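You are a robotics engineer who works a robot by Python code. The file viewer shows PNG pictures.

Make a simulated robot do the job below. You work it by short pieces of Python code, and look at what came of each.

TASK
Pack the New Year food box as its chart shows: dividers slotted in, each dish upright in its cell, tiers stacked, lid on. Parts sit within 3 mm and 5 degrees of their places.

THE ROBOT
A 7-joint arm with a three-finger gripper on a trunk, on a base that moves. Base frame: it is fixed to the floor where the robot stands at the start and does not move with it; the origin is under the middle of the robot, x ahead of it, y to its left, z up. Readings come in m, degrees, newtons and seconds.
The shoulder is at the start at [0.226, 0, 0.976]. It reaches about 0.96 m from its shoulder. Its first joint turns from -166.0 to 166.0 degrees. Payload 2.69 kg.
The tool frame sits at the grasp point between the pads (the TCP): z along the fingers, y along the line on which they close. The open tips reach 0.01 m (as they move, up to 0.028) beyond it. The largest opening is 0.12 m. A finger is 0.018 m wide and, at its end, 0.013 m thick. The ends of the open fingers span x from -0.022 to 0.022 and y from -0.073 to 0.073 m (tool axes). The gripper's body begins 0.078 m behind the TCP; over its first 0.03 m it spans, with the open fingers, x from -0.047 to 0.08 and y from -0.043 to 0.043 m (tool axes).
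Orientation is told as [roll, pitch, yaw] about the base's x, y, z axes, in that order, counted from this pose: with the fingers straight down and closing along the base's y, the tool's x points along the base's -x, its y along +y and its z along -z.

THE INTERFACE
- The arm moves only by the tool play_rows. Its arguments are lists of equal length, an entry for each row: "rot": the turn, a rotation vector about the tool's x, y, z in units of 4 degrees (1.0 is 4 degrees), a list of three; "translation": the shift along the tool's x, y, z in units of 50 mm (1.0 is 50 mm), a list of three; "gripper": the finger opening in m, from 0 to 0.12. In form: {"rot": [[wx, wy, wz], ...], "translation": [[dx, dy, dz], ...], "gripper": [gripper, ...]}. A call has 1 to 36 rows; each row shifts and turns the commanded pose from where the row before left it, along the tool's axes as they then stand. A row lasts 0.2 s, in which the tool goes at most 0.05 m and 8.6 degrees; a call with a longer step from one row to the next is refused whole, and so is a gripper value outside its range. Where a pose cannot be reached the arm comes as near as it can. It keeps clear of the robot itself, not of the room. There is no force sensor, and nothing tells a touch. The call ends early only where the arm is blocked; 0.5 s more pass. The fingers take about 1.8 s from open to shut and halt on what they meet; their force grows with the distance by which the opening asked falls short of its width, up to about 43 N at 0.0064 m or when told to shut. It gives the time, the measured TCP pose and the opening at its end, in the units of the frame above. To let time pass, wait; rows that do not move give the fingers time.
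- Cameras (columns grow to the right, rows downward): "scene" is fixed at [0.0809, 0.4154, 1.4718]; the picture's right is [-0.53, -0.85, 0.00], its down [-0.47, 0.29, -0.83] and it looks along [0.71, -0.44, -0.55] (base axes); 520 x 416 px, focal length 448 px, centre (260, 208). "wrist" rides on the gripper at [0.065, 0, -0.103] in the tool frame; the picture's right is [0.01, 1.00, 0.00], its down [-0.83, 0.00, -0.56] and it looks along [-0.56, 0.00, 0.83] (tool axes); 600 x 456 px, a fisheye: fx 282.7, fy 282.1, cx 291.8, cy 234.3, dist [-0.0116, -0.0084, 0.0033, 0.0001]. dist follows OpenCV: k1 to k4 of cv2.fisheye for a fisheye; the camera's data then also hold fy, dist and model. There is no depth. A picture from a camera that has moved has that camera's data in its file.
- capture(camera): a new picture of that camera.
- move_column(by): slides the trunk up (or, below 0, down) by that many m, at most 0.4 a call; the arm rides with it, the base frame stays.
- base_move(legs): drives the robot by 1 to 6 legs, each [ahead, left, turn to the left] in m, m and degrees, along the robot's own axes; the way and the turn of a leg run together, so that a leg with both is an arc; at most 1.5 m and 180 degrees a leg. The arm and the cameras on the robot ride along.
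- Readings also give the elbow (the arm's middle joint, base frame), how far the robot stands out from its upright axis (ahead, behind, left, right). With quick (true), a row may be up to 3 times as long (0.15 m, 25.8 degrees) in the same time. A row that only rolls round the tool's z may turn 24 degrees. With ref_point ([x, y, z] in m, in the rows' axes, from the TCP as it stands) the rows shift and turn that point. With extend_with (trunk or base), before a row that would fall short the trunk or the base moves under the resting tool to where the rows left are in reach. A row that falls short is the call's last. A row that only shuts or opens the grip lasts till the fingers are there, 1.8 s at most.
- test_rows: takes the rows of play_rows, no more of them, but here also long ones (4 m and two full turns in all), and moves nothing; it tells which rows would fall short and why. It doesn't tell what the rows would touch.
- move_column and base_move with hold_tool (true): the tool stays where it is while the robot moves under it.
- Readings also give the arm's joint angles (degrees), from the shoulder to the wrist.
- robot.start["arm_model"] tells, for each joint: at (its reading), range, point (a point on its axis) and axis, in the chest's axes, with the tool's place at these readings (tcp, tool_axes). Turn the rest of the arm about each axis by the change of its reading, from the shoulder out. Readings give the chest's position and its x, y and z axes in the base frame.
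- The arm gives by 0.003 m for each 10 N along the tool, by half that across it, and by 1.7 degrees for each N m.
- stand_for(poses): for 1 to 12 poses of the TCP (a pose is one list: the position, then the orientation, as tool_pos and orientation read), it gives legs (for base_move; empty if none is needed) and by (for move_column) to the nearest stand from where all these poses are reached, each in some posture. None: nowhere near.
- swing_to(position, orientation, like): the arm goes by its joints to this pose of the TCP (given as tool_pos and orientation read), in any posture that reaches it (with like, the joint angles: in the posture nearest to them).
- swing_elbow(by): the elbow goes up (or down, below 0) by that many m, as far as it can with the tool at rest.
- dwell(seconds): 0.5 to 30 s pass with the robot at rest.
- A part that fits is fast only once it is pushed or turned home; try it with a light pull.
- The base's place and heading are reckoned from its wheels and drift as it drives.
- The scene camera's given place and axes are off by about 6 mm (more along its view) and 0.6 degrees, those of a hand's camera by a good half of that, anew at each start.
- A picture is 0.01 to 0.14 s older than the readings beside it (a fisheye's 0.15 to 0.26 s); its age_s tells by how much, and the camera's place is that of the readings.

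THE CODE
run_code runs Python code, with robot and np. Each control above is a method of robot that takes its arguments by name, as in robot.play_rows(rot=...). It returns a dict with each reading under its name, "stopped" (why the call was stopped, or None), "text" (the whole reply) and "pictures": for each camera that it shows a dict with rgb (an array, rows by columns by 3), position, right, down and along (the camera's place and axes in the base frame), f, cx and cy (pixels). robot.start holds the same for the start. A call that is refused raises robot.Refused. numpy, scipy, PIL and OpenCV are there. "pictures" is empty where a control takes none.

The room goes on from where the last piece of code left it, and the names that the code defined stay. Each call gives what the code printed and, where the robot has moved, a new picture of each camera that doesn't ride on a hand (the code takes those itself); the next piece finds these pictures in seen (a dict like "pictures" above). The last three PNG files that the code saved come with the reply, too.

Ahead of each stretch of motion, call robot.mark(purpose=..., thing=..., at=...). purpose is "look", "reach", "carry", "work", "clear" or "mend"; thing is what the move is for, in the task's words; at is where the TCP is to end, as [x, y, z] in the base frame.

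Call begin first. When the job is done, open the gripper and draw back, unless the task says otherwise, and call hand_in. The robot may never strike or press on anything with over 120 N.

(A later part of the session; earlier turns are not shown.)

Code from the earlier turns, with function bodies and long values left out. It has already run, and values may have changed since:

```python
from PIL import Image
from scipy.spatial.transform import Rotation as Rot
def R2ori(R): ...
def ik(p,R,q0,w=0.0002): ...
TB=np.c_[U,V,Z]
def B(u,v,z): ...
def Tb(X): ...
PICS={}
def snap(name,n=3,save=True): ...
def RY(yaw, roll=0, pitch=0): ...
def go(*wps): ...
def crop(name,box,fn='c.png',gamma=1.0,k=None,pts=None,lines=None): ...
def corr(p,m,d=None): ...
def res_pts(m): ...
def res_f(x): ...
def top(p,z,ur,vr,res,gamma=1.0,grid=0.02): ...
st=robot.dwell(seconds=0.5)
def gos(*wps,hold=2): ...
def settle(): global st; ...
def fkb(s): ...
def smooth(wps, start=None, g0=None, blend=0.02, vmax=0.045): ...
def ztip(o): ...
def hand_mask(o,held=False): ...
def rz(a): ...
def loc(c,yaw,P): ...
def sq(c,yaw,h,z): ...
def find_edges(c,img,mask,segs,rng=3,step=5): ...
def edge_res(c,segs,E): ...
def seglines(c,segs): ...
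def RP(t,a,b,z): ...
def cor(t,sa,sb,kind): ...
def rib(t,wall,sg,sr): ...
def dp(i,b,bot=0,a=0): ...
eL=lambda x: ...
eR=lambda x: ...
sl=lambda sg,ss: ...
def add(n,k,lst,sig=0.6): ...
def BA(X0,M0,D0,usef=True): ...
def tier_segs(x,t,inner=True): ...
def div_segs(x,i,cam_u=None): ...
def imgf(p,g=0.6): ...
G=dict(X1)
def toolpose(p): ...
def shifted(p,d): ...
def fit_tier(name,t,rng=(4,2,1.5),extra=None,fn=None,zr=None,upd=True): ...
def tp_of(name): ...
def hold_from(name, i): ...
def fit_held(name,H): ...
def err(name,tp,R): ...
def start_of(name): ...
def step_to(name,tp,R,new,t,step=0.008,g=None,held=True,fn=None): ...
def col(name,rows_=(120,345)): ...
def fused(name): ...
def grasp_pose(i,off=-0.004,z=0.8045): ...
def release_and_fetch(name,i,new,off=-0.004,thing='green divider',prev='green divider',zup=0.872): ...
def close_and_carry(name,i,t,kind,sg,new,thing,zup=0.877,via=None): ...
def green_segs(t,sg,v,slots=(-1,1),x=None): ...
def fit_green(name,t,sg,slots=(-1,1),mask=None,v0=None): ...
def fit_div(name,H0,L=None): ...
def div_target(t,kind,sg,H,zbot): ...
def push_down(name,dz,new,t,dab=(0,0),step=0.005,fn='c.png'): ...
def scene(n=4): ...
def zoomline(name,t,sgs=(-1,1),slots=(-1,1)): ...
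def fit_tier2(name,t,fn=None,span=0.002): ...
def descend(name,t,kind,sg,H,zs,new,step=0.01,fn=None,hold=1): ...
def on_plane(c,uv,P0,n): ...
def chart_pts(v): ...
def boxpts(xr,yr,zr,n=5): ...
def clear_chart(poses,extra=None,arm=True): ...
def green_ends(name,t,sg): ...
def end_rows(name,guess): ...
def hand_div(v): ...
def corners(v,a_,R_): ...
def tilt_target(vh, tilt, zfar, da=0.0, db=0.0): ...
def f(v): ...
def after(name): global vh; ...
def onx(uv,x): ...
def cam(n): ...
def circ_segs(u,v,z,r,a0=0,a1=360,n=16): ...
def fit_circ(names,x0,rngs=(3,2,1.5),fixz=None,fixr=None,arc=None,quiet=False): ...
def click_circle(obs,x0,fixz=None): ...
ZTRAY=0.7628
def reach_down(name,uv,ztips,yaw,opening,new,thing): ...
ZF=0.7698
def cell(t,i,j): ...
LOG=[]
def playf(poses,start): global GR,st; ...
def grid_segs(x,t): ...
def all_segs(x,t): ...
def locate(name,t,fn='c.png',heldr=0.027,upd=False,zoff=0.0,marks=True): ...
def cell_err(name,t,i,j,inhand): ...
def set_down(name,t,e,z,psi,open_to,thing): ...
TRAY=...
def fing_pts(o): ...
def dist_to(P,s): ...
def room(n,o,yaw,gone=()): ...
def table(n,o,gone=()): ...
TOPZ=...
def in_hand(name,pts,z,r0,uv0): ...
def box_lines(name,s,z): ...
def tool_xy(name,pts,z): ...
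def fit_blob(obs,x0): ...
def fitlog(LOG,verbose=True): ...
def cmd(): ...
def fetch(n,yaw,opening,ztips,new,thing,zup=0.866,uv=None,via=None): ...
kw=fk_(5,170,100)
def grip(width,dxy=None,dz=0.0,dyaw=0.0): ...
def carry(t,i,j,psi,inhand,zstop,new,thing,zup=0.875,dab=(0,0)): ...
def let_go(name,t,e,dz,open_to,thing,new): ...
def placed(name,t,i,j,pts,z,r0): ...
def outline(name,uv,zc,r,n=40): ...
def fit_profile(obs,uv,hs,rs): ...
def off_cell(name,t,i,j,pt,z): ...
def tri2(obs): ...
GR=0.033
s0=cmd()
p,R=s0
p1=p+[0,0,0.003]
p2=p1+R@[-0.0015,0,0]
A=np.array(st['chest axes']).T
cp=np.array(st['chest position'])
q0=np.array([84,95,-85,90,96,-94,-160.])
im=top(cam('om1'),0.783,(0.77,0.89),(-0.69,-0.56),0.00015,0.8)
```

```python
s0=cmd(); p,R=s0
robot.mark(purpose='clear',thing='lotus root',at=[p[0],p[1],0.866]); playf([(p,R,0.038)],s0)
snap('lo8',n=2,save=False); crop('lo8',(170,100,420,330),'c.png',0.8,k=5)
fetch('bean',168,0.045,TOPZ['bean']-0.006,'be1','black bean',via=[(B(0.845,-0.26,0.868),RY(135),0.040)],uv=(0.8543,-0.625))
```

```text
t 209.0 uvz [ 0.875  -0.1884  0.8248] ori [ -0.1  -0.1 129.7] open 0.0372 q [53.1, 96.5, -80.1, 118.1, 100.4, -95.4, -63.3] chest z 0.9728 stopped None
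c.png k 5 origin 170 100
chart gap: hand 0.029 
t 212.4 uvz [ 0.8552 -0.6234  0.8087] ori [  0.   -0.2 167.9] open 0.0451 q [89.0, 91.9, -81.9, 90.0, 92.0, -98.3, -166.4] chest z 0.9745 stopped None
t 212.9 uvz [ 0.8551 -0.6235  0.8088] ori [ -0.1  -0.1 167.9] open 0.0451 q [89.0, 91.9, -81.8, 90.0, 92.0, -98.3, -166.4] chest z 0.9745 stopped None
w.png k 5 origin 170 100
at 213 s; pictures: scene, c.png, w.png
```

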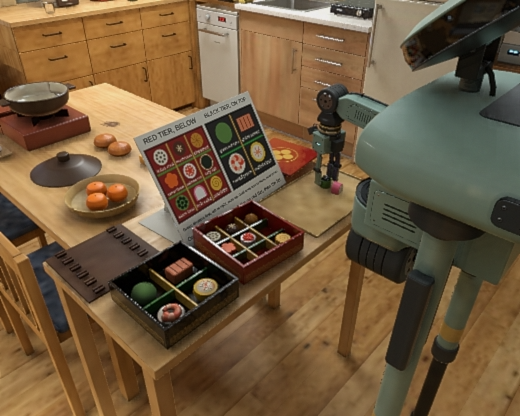

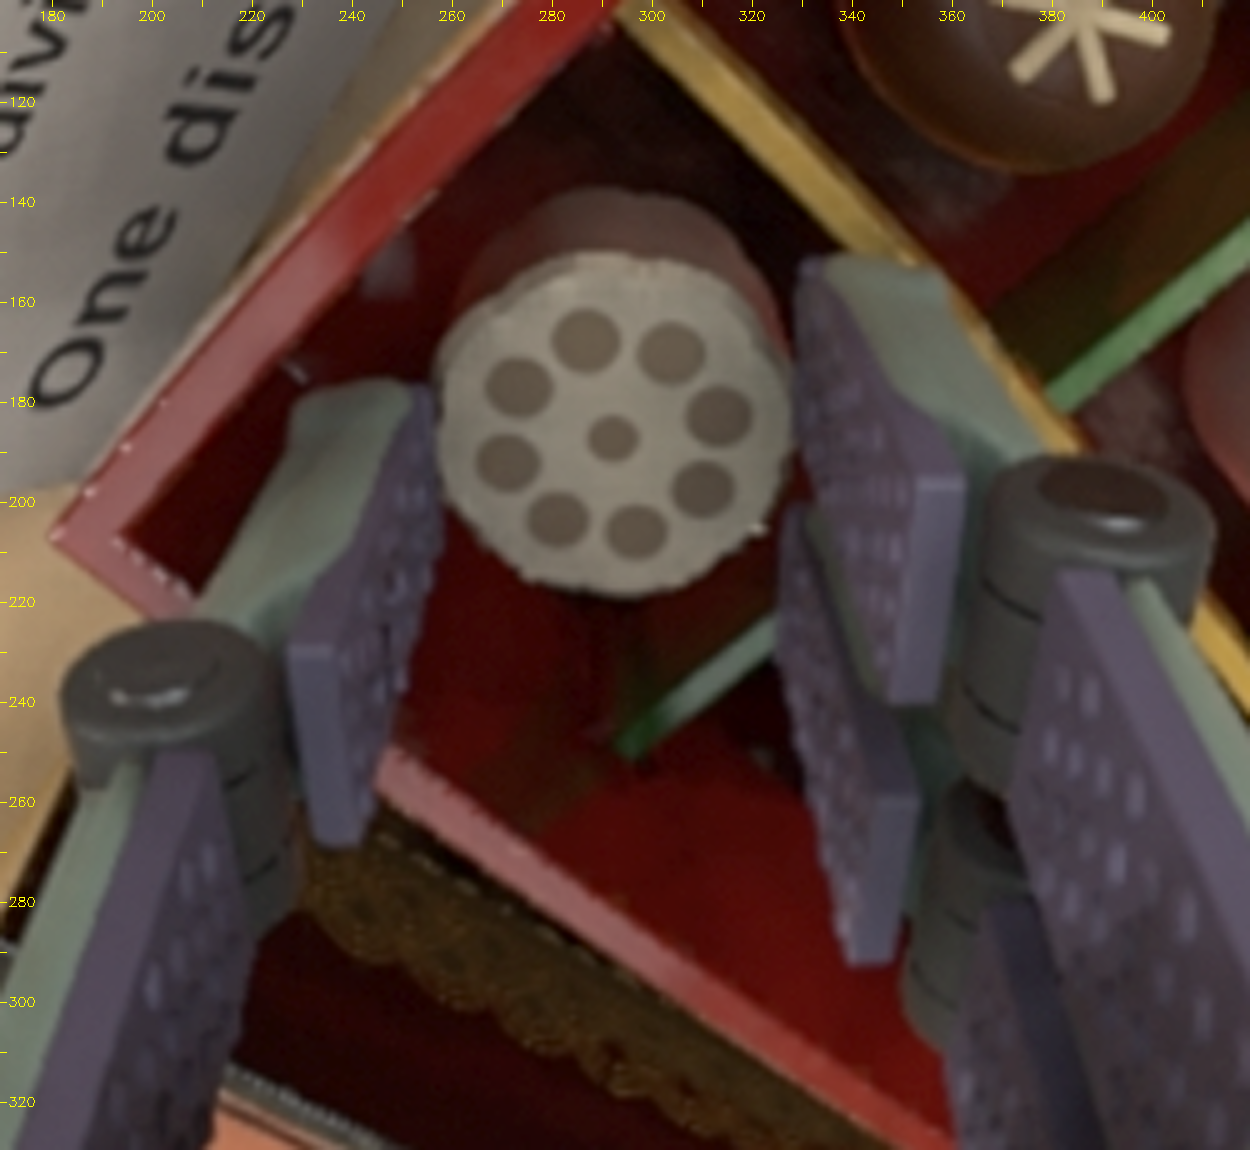

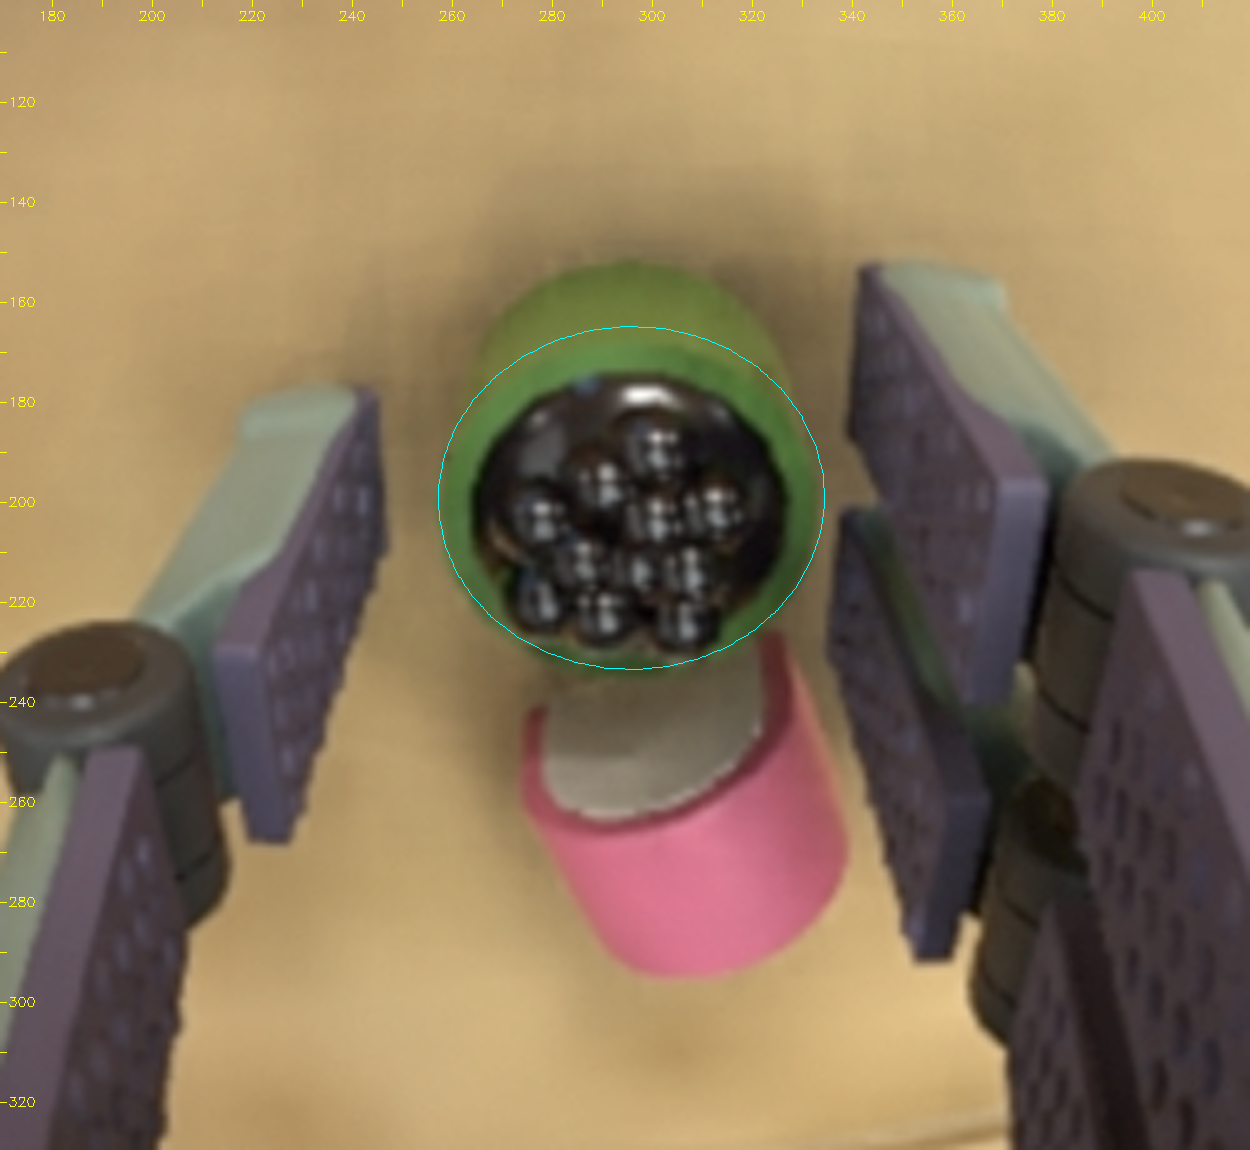

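```python
h,D=in_hand('be1',[(440,500),(470,412),(550,357),(635,343),(735,370),(803,442),(822,510),(790,600),(720,655),(630,672),(520,645),(455,575)],TOPZ['bean'],0.018,TRAY['bean'])
x=click_circle([('be1',[kw(*q) for q in [(485,345),(545,283),(630,260),(715,283),(770,345)]])],[0.854,-0.625,ZTRAY+0.001,0.018],ZTRAY+0.001)
a,R=tp_of('be1'); print((R.T@(x[:3]-a)*1e3).round(1), a)
grip(0.033); snap('be2',n=2,save=False); crop('be2',(170,100,420,330),'w.png',0.8,k=5)
```

```text
[ 0.8528 -0.6246  0.7885  0.0177] D 35.5 rms 0.2 mm
in hand mm [-0.8  1.4 19.2]
[ 0.8534 -0.6248  0.7638  0.0169] D 33.9 rms 0.1 mm
[-0.1  1.5 43.8] [ 0.8538 -0.6234  0.8077]
t 213.7 uvz [ 0.8551 -0.6235  0.8088] ori [ -0.1  -0.1 167.9] open 0.0352 q [89.0, 91.9, -81.8, 90.0, 92.0, -98.3, -166.4] chest z 0.9745 stopped None
w.png k 5 origin 170 100
at 214 s; pictures: scene, w.png
```

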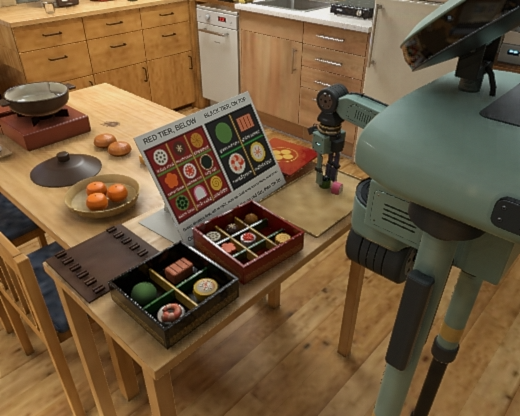

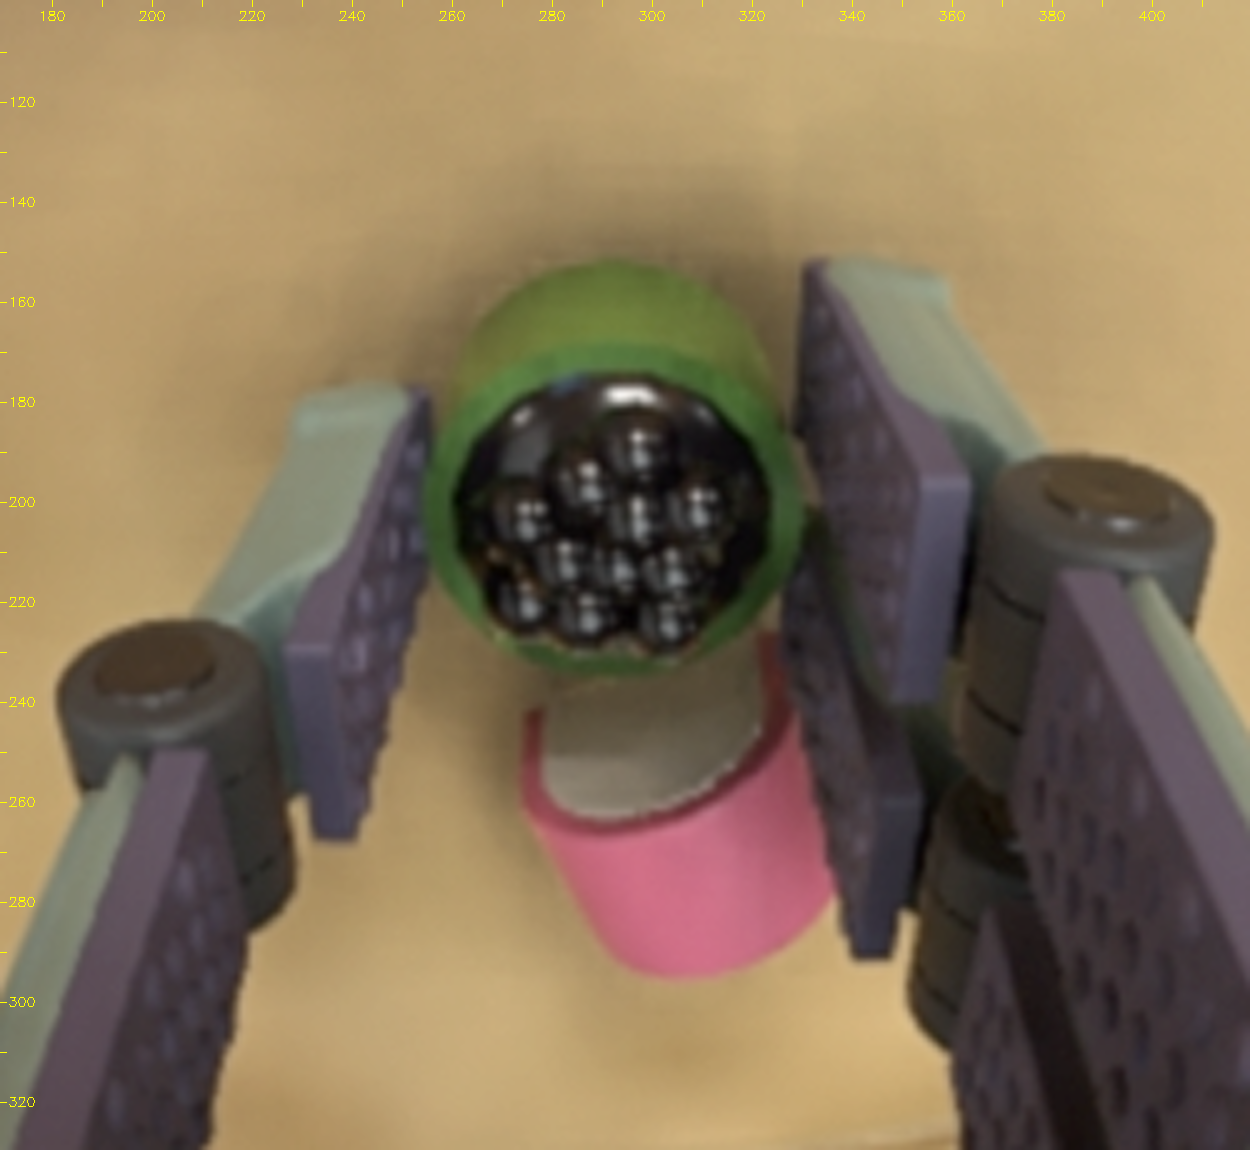

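```python
INH=np.array([-0.0005,0.0]); DAB=np.array([0.0008,-0.0008]); ZREL=0.8243
e=carry('r',-1,1,225,INH,ZREL,'be3','black bean',dab=2*DAB)
```

```text
chart gap: hand 0.091 
t 217.2 uvz [ 0.7572 -0.1766  0.8248] ori [   0.1    0.1 -140.1] open 0.0352 q [59.6, 99.2, -77.5, 138.6, 105.3, -91.3, -139.4] chest z 0.9776 stopped None
t 217.7 uvz [ 0.7571 -0.1766  0.8247] ori [   0.4    0.  -140.1] open 0.0352 q [59.5, 99.4, -77.5, 138.7, 105.2, -91.4, -139.1] chest z 0.9771 stopped None
tier r [ 0.812  -0.2452 -4.7778] dz -0.0014 score 263/299 vs kept [0.0009 0.0028 0.3025]
c.png k 3 origin 50 0
dish off the cell centre (a,b) mm [3.  1.3] tcp z 0.8240 ori [   0.45    0.06 -135.31]
at 218 s; pictures: scene, c.png
```

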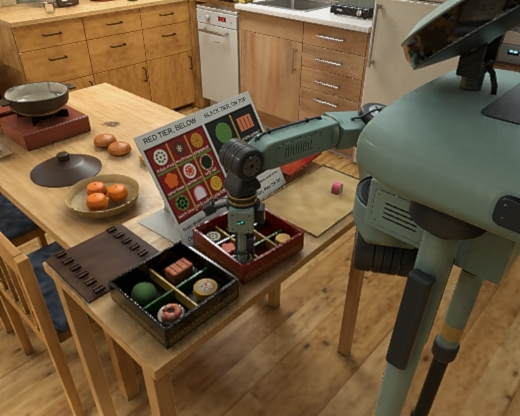

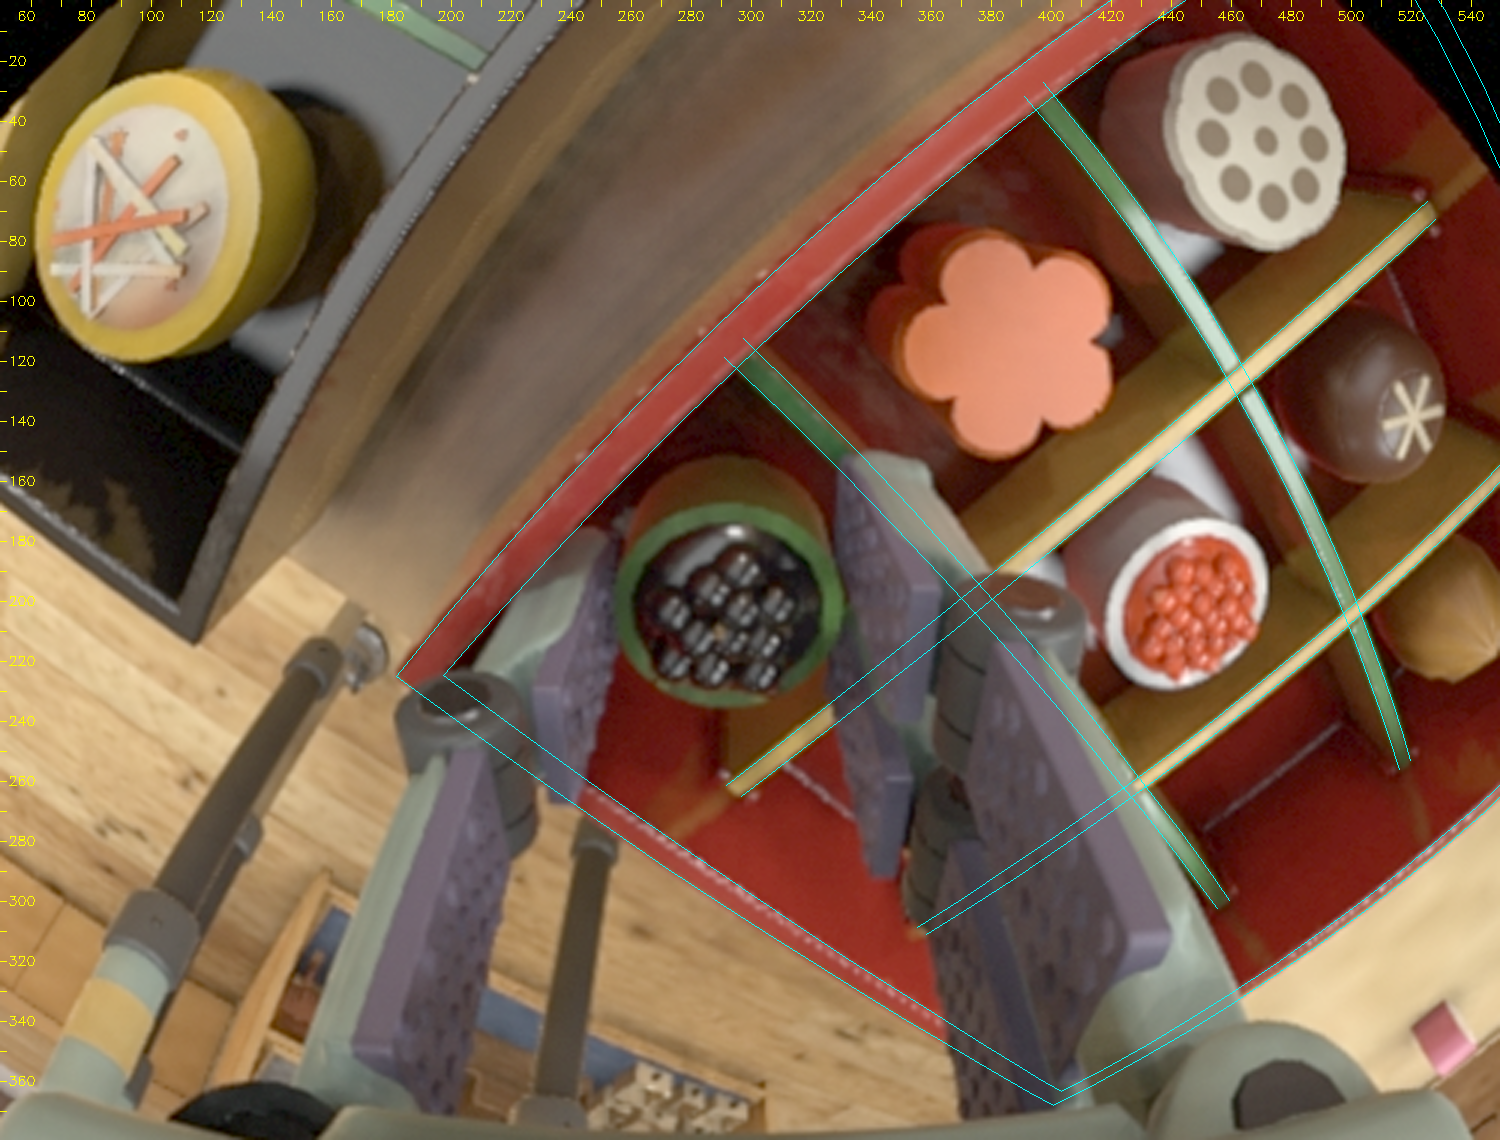

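```python
def centre_then_go(name,t,i,j,e,dab,inh,open_to,thing,new,dz=0.0):
    s0=cmd(); p,R=s0; y=PICS[name]['tier']; d=e-dab
    if np.linalg.norm(d)>0.0012:
        tp=p+TB@rz(y[t+'y'])@np.r_[-d,0]+[0,0,dz]; playf([(tp,R,GR),(tp,R,GR),(tp,R,GR)],s0)
        snap(name+'b',n=2,save=False); y=locate(name+'b',t,heldr=0.02,fn=None); e=cell_err(name+'b',t,i,j,inh); p=tp
        if np.linalg.norm(e)>0.0022: print('not centred'); return e
    robot.mark(purpose='clear',thing=thing,at=[p[0],p[1],0.866]); playf([(p,R,open_to),(p,R,open_to)],(p,R)); snap(new,n=2,save=False)
    crop(new,(170,100,420,330),'w.png',0.8,k=5)
    for k in 'uvy': G[t+k]=0.5*G[t+k]+0.5*y[t+k]
    return e
e=centre_then_go('be3','r',-1,1,e,DAB,INH,0.039,'black bean','be4')
```

```text
t 218.4 uvz [ 0.7567 -0.1769  0.8247] ori [   0.5    0.2 -139.9] open 0.0352 q [59.7, 99.3, -77.3, 139.1, 105.1, -91.4, -139.3] chest z 0.9764 stopped None
tier r [ 0.8122 -0.2467 -4.7088] dz -0.0003 score 264/300 vs kept [0.0011 0.0013 0.3715]
dish off the cell centre (a,b) mm [2.8 0.9] tcp z 0.8238 ori [   0.6     0.14 -135.17]
not centred
at 218 s; pictures: scene
```

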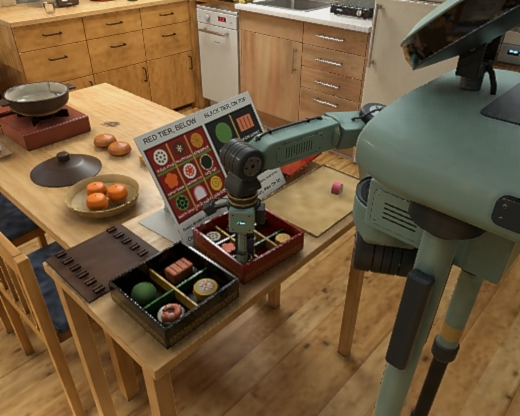

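```python
s0=cmd(); p,R=s0; print(Tb(p)); tp=p+[0,0,0.002]
playf([(tp,R,GR),(tp,R,GR),(tp,R,GR)],s0)
snap('be3c',n=2,save=False); y=locate('be3c','r',heldr=0.02,fn=None); e=cell_err('be3c','r',-1,1,INH)
if np.linalg.norm(e)<0.0022 and e[1]<0.0003 and e[0]>-0.0003: centre_then_go('be3c','r',-1,1,DAB,DAB,INH,0.039,'black bean','be4')
```

```text
[ 0.767  -0.1578  0.8141]
t 219.1 uvz [ 0.7569 -0.1783  0.8242] ori [   0.3    0.2 -139.8] open 0.0352 q [59.8, 99.2, -77.2, 138.9, 105.3, -91.4, -139.5] chest z 0.9764 stopped None
tier r [ 0.813  -0.2494 -4.8534] dz 0.0001 score 198/239 vs kept [ 0.0019 -0.0014  0.2269]
dish off the cell centre (a,b) mm [2.6 4.8] tcp z 0.8240 ori [   0.38    0.2  -134.97]
at 219 s; pictures: scene
```

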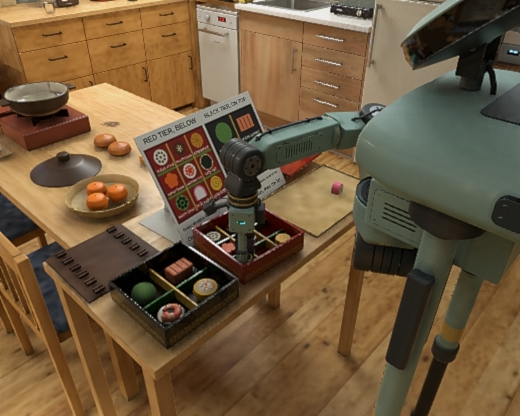

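```python
print(len(LOG))
for n in (30,20,12,6,3):
    T=fitlog(LOG[-n:],False); print(n,Tb(T[:3,3]),R2ori(TB.T@T[:3,:3]))
snap('be3d',n=3,save=False); y=locate('be3d','r',heldr=0.02); e=cell_err('be3d','r',-1,1,INH)
```

```text
56
30 [ 0.7663 -0.1589  0.8154] [  -0.1615    0.0359 -139.779 ]
20 [ 0.7655 -0.1599  0.8165] [  -0.2365    0.1042 -139.6893]
12 [ 0.7644 -0.1618  0.8178] [  -0.3283    0.0255 -139.446 ]
6 [ 0.7601 -0.1668  0.8207] [  -0.4939    0.2483 -139.0674]
3 [ 0.7562 -0.1781  0.8252] [   0.2997    0.1673 -139.933 ]
tier r [ 0.813  -0.2495 -4.8051] dz 0.0001 score 199/242 vs kept [ 0.002  -0.0015  0.2752]
c.png k 3 origin 50 0
dish off the cell centre (a,b) mm [2.7 4.9] tcp z 0.8240 ori [   0.4     0.2  -135.02]
at 219 s; pictures: c.png
```

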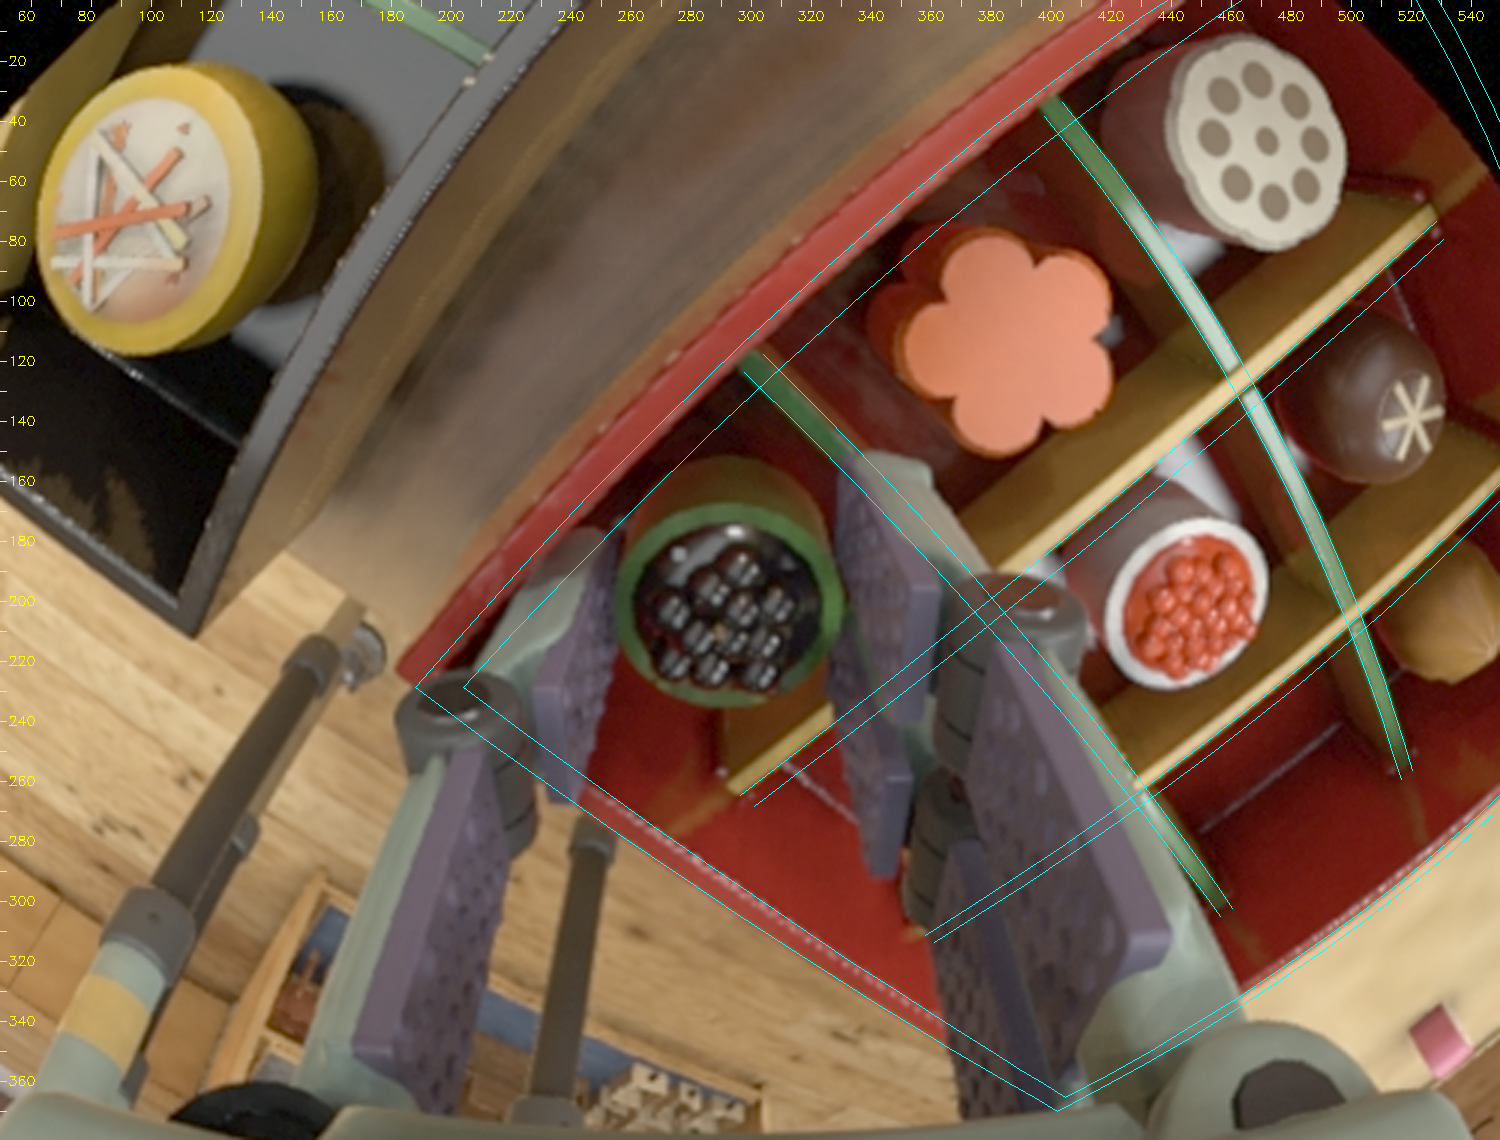

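```python
np.set_printoptions(suppress=True,linewidth=200)
T=fitlog(LOG[-14:],True)
T=fitlog(LOG[-33:-3],False); print(Tb(T[:3,3]),R2ori(TB.T@T[:3,:3]))
for l in LOG[-3:]:
    T=T@l['T']; print(Tb(T[:3,3]),R2ori(TB.T@T[:3,:3]),'obs',Tb(l['obs'][0][0]), np.linalg.det(l['T'][:3,:3]))
print(st['text'])
```

```text
[[  2.6   4.1  -2.5  -0.4  -0.3  -0.7]
 [  0.2   1.9  -1.3  -0.2  -0.1  -0.7]
 [  0.3   1.9  -1.   -0.3  -0.1  -0.7]
 [  3.1   2.7  -3.2  -0.4  -0.   -0.6]
 [  2.7   4.6  -1.7  -0.6   0.1  -0.8]
 [  2.7   4.6  -1.8  -0.6   0.1  -0.8]
 [  2.5   3.2   1.4  -0.3  -0.5  -0.7]
 [  3.7   3.5  -3.3  -0.2  -0.1  -0.7]
 [  3.    4.1  -3.8  -0.2  -0.1  -0.7]
 [  2.6  10.2  -2.8  -0.2   0.   -0.7]
 [  2.5  10.1  -2.7  -0.2  -0.1  -0.7]
 [-10.1 -18.    8.1  -0.3  -0.3  -0.6]
 [ -8.  -15.9   8.   -0.5  -0.6  -0.4]
 [ -7.8 -17.1   6.7  -0.4  -0.5  -0.3]]
[ 0.8518 -0.6296  0.81  ] [ -0.0171  -0.0028 168.0455]
[ 0.7711 -0.1538  0.8127] [   0.        0.     -140.0803] obs [ 0.7572 -0.1766  0.8248] 0.9697924230196645
[ 0.7685 -0.1562  0.8127] [   0.        0.     -140.0803] obs [ 0.7567 -0.1769  0.8247] 0.884535253594902
[ 0.7685 -0.1564  0.8135] [   0.        0.     -140.0803] obs [ 0.7569 -0.1783  0.8242] 0.6920626953427274
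time: 219.1
tool_pos: [0.7773, 0.0237, 0.8242]
orientation: [0.3, 0.2, -124.8]
opening: 0.0352
joint angles: [59.8, 99.2, -77.2, 138.9, 105.3, -91.4, -139.5]
elbow: [0.7815, -0.3364, 1.044]
joints allow a turn about the tool's z of: [320.0, -30.0]
trunk travel left (down, up): [-0.553, 0.06]
robot x, y, heading: [0.2835, -0.1714, 15.3]
stands out: [0.602, 0.306, 0.306, 0.352]
chest position: [0.4047, -0.1389, 0.9764]
chest axes: [[0.9645, 0.264, 0.0003], [-0.264, 0.9645, -0.0001], [-0.0003, 0.0001, 1.0]]
at 219 s; pictures: none, as the robot has not moved
```

```python
def ortho(R): U,S_,Vt=np.linalg.svd(R); return U@Vt
for l in LOG:
    TR=l['T'][:3,:3]; U,S_,Vt=np.linalg.svd(TR); Rn=U@Vt
    if np.degrees(Rot.from_matrix(Rn).magnitude())>0.5: l['T'][:3,3]=U@np.diag(1/S_)@U.T@l['T'][:3,3]
    l['T'][:3,:3]=Rn
def cmd():
    T=fitlog(LOG[-30:],False); return T[:3,3].copy(),ortho(T[:3,:3])
T=fitlog(LOG[-24:],True); print(Tb(cmd()[0]),R2ori(TB.T@cmd()[1]))
G['ru'],G['rv'],G['ry']=0.8122,-0.2475,-4.75
y=locate('be3d','r',heldr=0.02); e=cell_err('be3d','r',-1,1,INH)
```

```text
[[ 1.4 -0.4 -0.9 -0.3  0.3 -0.1]
 [ 2.  -0.2 -0.4 -0.3  0.3 -0.1]
 [-1.3  0.2 -0.4  0.1 -0.  -0. ]
 [ 0.1 -1.2 -0.2 -0.1  0.1  0.2]
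 [ 0.1 -1.2 -0.2 -0.   0.   0.1]
 [ 0.  -1.2  0.   0.  -0.1 -0. ]
 [-1.4  0.6 -1.6 -0.1 -0.2  0.1]
 [-1.3  0.6 -1.6 -0.1 -0.2  0.1]
 [-0.2  0.  -0.9 -0.2 -0.  -0.1]
 [ 0.5 -0.7  0.  -0.1 -0.1 -0.1]
 [ 0.5 -0.8  0.  -0.1 -0.1 -0.1]
 [ 0.9 -1.3 -0.3  0.1  0.1 -0.1]
 [ 1.  -1.3 -0.  -0.   0.1 -0.1]
 [-0.1 -0.9 -0.5 -0.2  0.1 -0. ]
 [-0.5  1.   1.  -0.3  0.3 -0.2]
 [-0.5  1.   0.9 -0.3  0.3 -0.2]
 [-0.8 -0.4  4.1 -0.1 -0.3 -0.1]
 [ 0.5 -0.2 -0.6  0.   0.  -0.1]
 [-0.3  0.5 -1.1  0.   0.  -0.1]
 [ 0.7  1.4 -0.  -0.   0.2 -0.1]
 [ 0.5  1.3  0.1  0.1  0.1 -0.1]
 [-2.   0.3  1.5 -0.  -0.1 -0. ]
 [ 0.   2.1  1.4 -0.3 -0.5  0.2]
 [ 0.2  0.8 -0.3 -0.1 -0.3  0.3]]
[ 0.7567 -0.1791  0.8241] [   0.0075    0.0016 -140.0964]
tier r [ 0.8134 -0.2457 -4.8336] dz 0.0001 score 262/301 vs kept [ 0.0012  0.0018 -0.0836]
c.png k 3 origin 50 0
dish off the cell centre (a,b) mm [2.6 0.9] tcp z 0.8240 ori [   0.45    0.17 -134.99]
at 219 s; pictures: c.png
```

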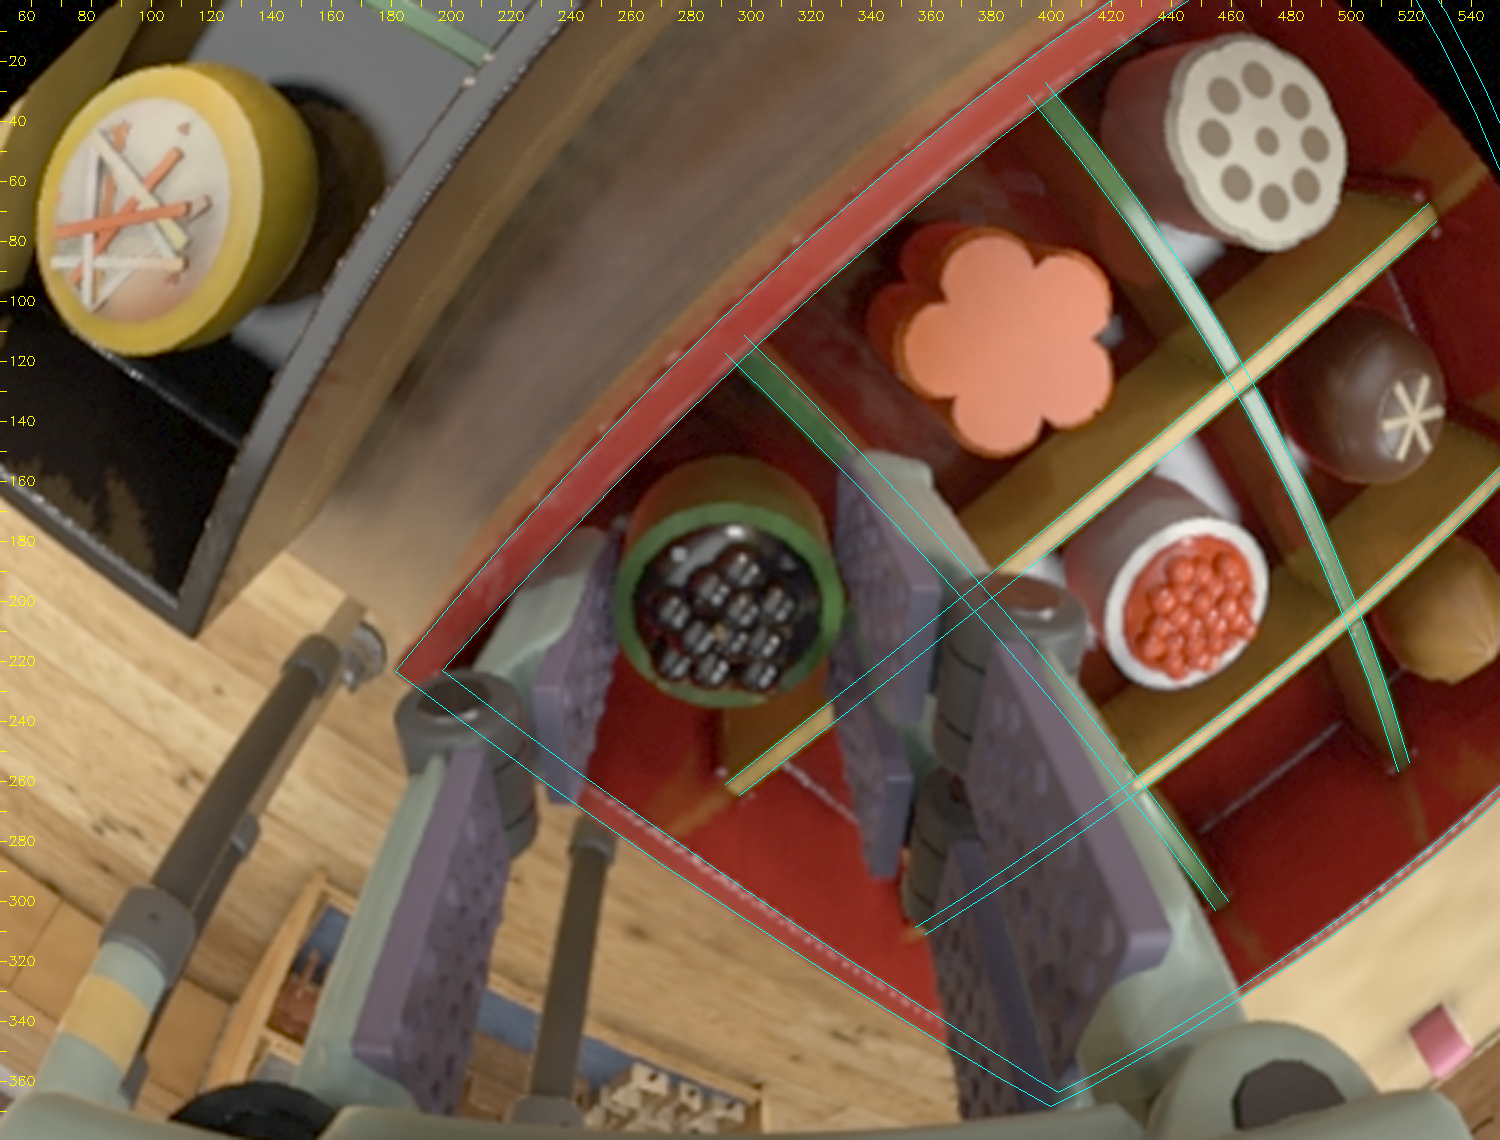

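```python
s0=cmd(); p,R=s0; p1=p+[0,0,0.0017]; tp=p1+B(-0.0018,-0.0008,0)
playf([(p1,R,GR),(tp,R,GR),(tp,R,GR),(tp,R,GR)],s0)
snap('be3e',n=2,save=False); y=locate('be3e','r',heldr=0.02); e=cell_err('be3e','r',-1,1,INH)
if np.linalg.norm(e)<0.0022 and e[1]<0.0003 and e[0]>-0.0003: centre_then_go('be3e','r',-1,1,DAB,DAB,INH,0.039,'black bean','be4')
```

```text
t 220.0 uvz [ 0.7564 -0.1796  0.824 ] ori [   0.1    0.  -140. ] open 0.0352 q [60.2, 99.0, -77.0, 139.3, 105.6, -91.5, -139.4] chest z 0.9763 stopped None
tier r [ 0.8115 -0.2459 -4.7202] dz -0.0013 score 267/304 vs kept [-0.0007  0.0016  0.0298]
c.png k 3 origin 50 0
dish off the cell centre (a,b) mm [ 0.  -0.8] tcp z 0.8242 ori [   0.15   -0.01 -135.16]
t 220.8 uvz [ 0.7551 -0.1786  0.8243] ori [   0.3    0.1 -139.8] open 0.0384 q [60.2, 99.1, -77.0, 139.5, 105.5, -91.5, -139.3] chest z 0.9764 stopped None
w.png k 5 origin 170 100
at 221 s; pictures: scene, c.png, w.png
```

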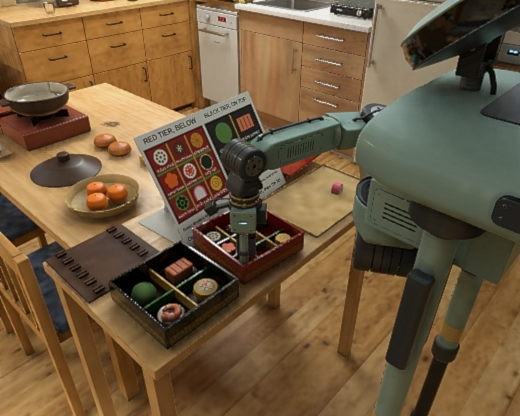

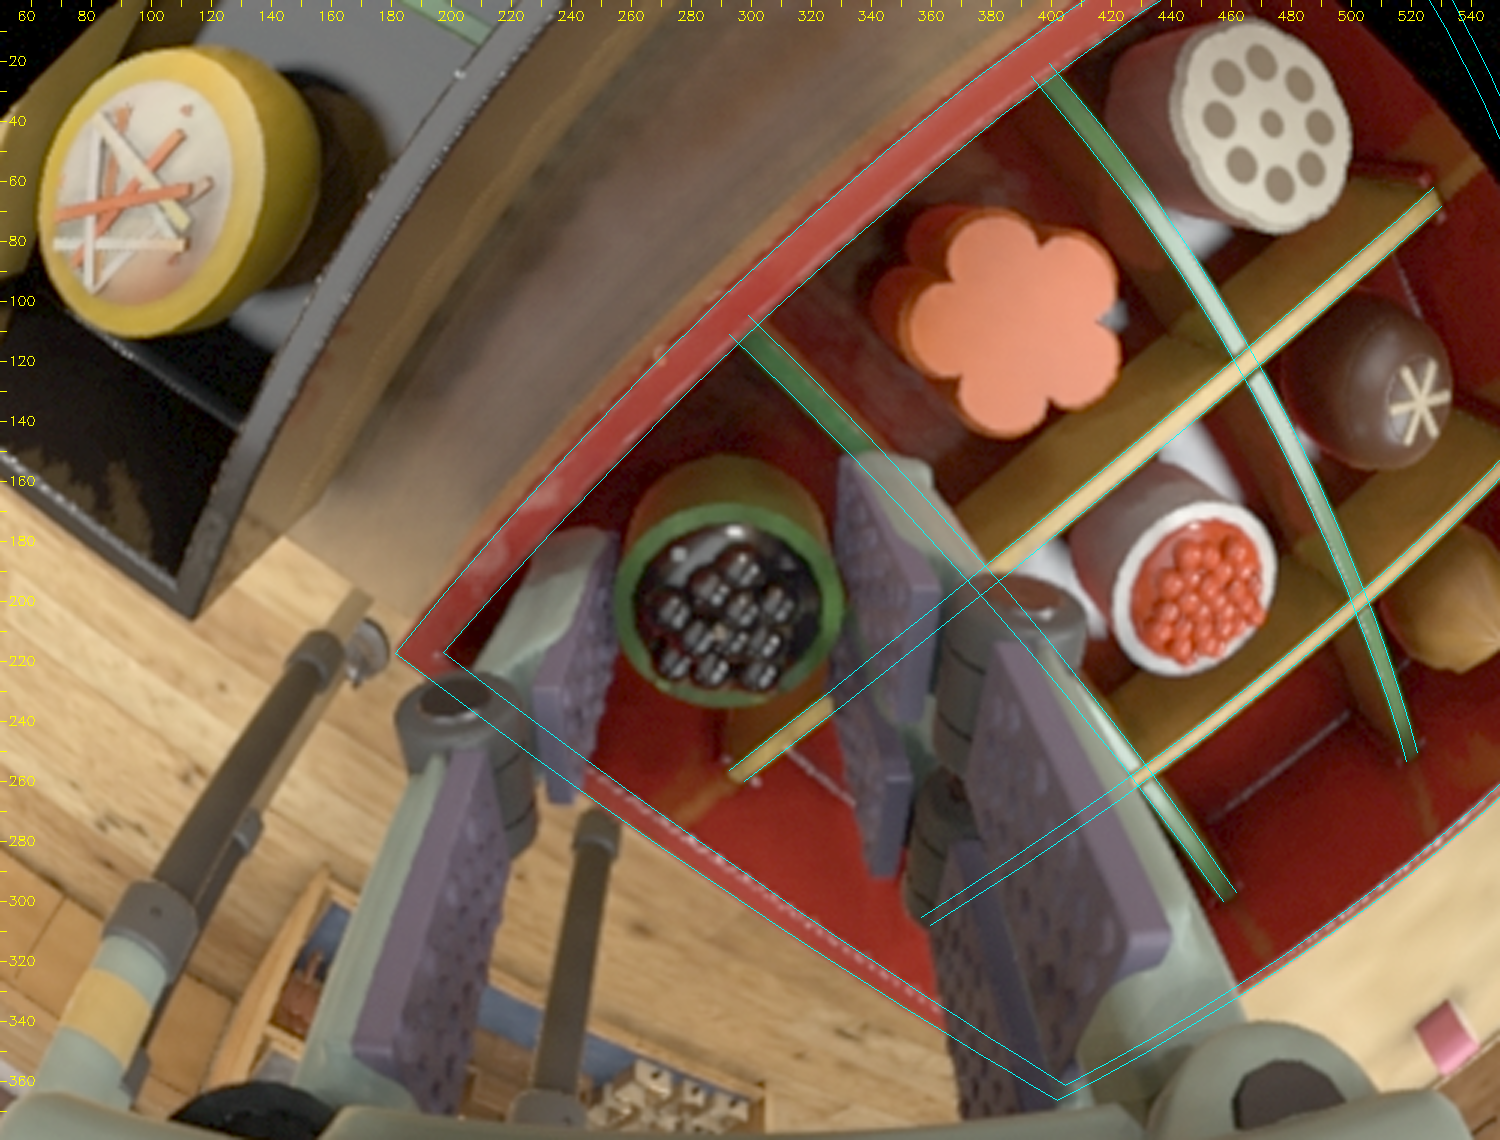

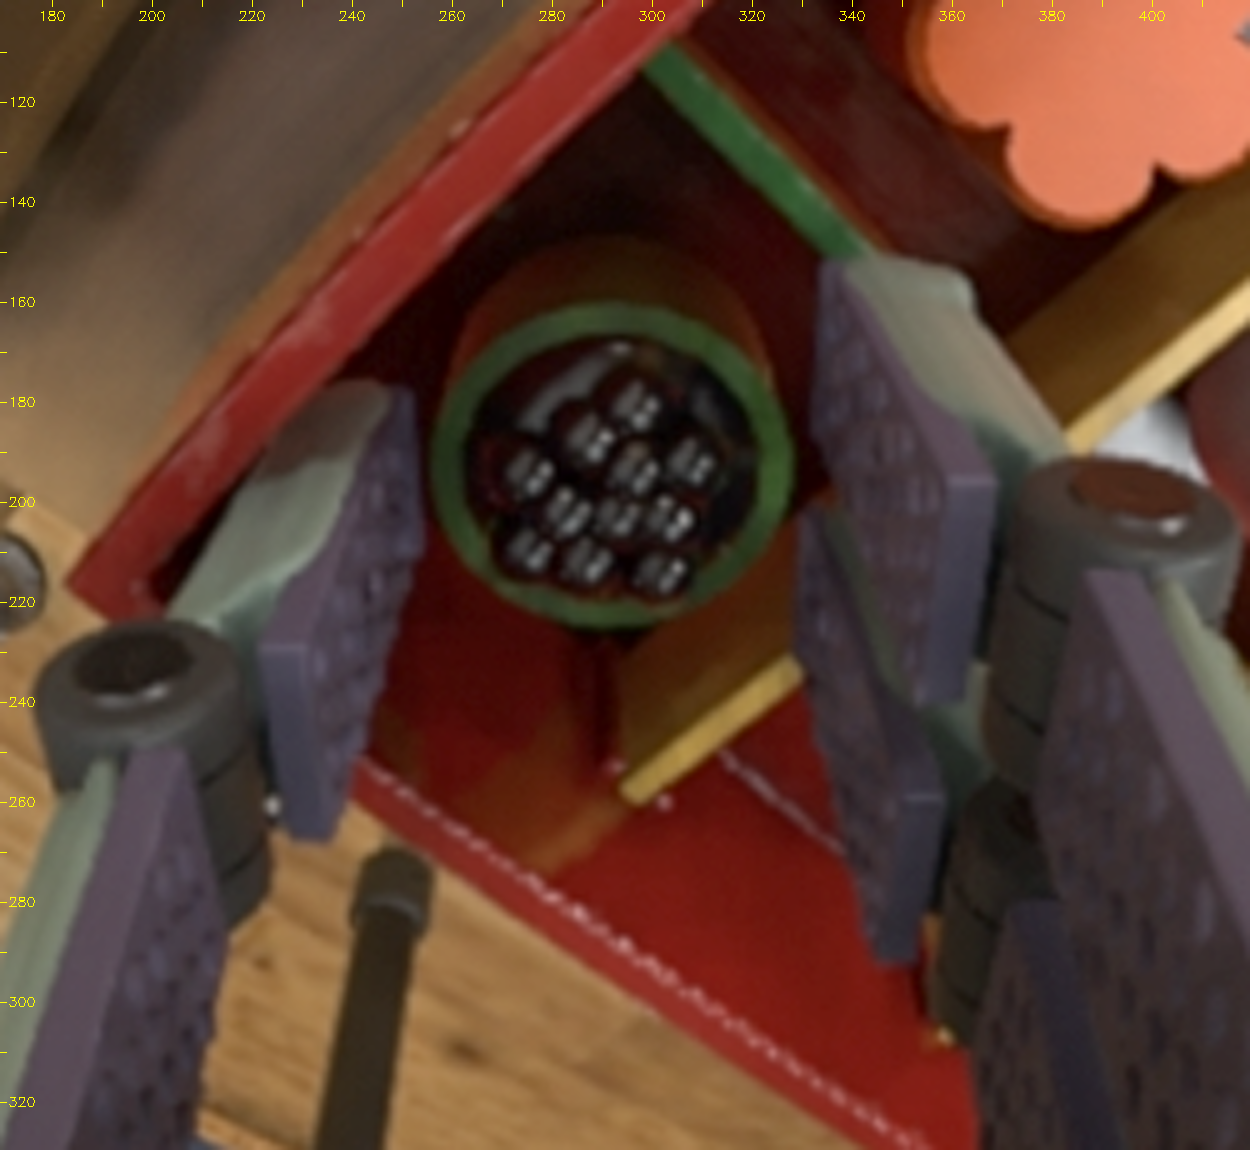

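```python
placed('be4','r',-1,1,[(432,460),(460,372),(535,317),(615,302),(705,322),(770,382),(793,462),(768,550),(695,610),(610,628),(520,605),(455,545)],ZF+0.0257,0.018)
del TRAY['bean']
fetch('kelp',145,0.044,TOPZ['kelp']-0.008,'ke1','kelp roll')
```

```text
tier r [ 0.8123 -0.2469 -4.772 ] dz -0.0010 score 264/298 vs kept [ 0.0004 -0.0002 -0.0369]
[ 0.7544 -0.18    0.7955  0.018 ] D 36.1 rms 0.1 mm
stands off centre mm [-0.8 -0.5]
chart gap: hand 0.136 
t 224.6 uvz [ 0.7436 -0.6997  0.8157] ori [  0.1   0.  145.1] open 0.0437 q [104.7, 94.2, -82.6, 92.5, 94.5, -97.2, -156.5] chest z 0.9733 stopped None
t 225.1 uvz [ 0.7436 -0.6997  0.8159] ori [  0.2   0.  145.1] open 0.0437 q [104.7, 94.2, -82.6, 92.5, 94.5, -97.2, -156.5] chest z 0.9733 stopped None
w.png k 5 origin 170 100
at 225 s; pictures: scene, w.png
```

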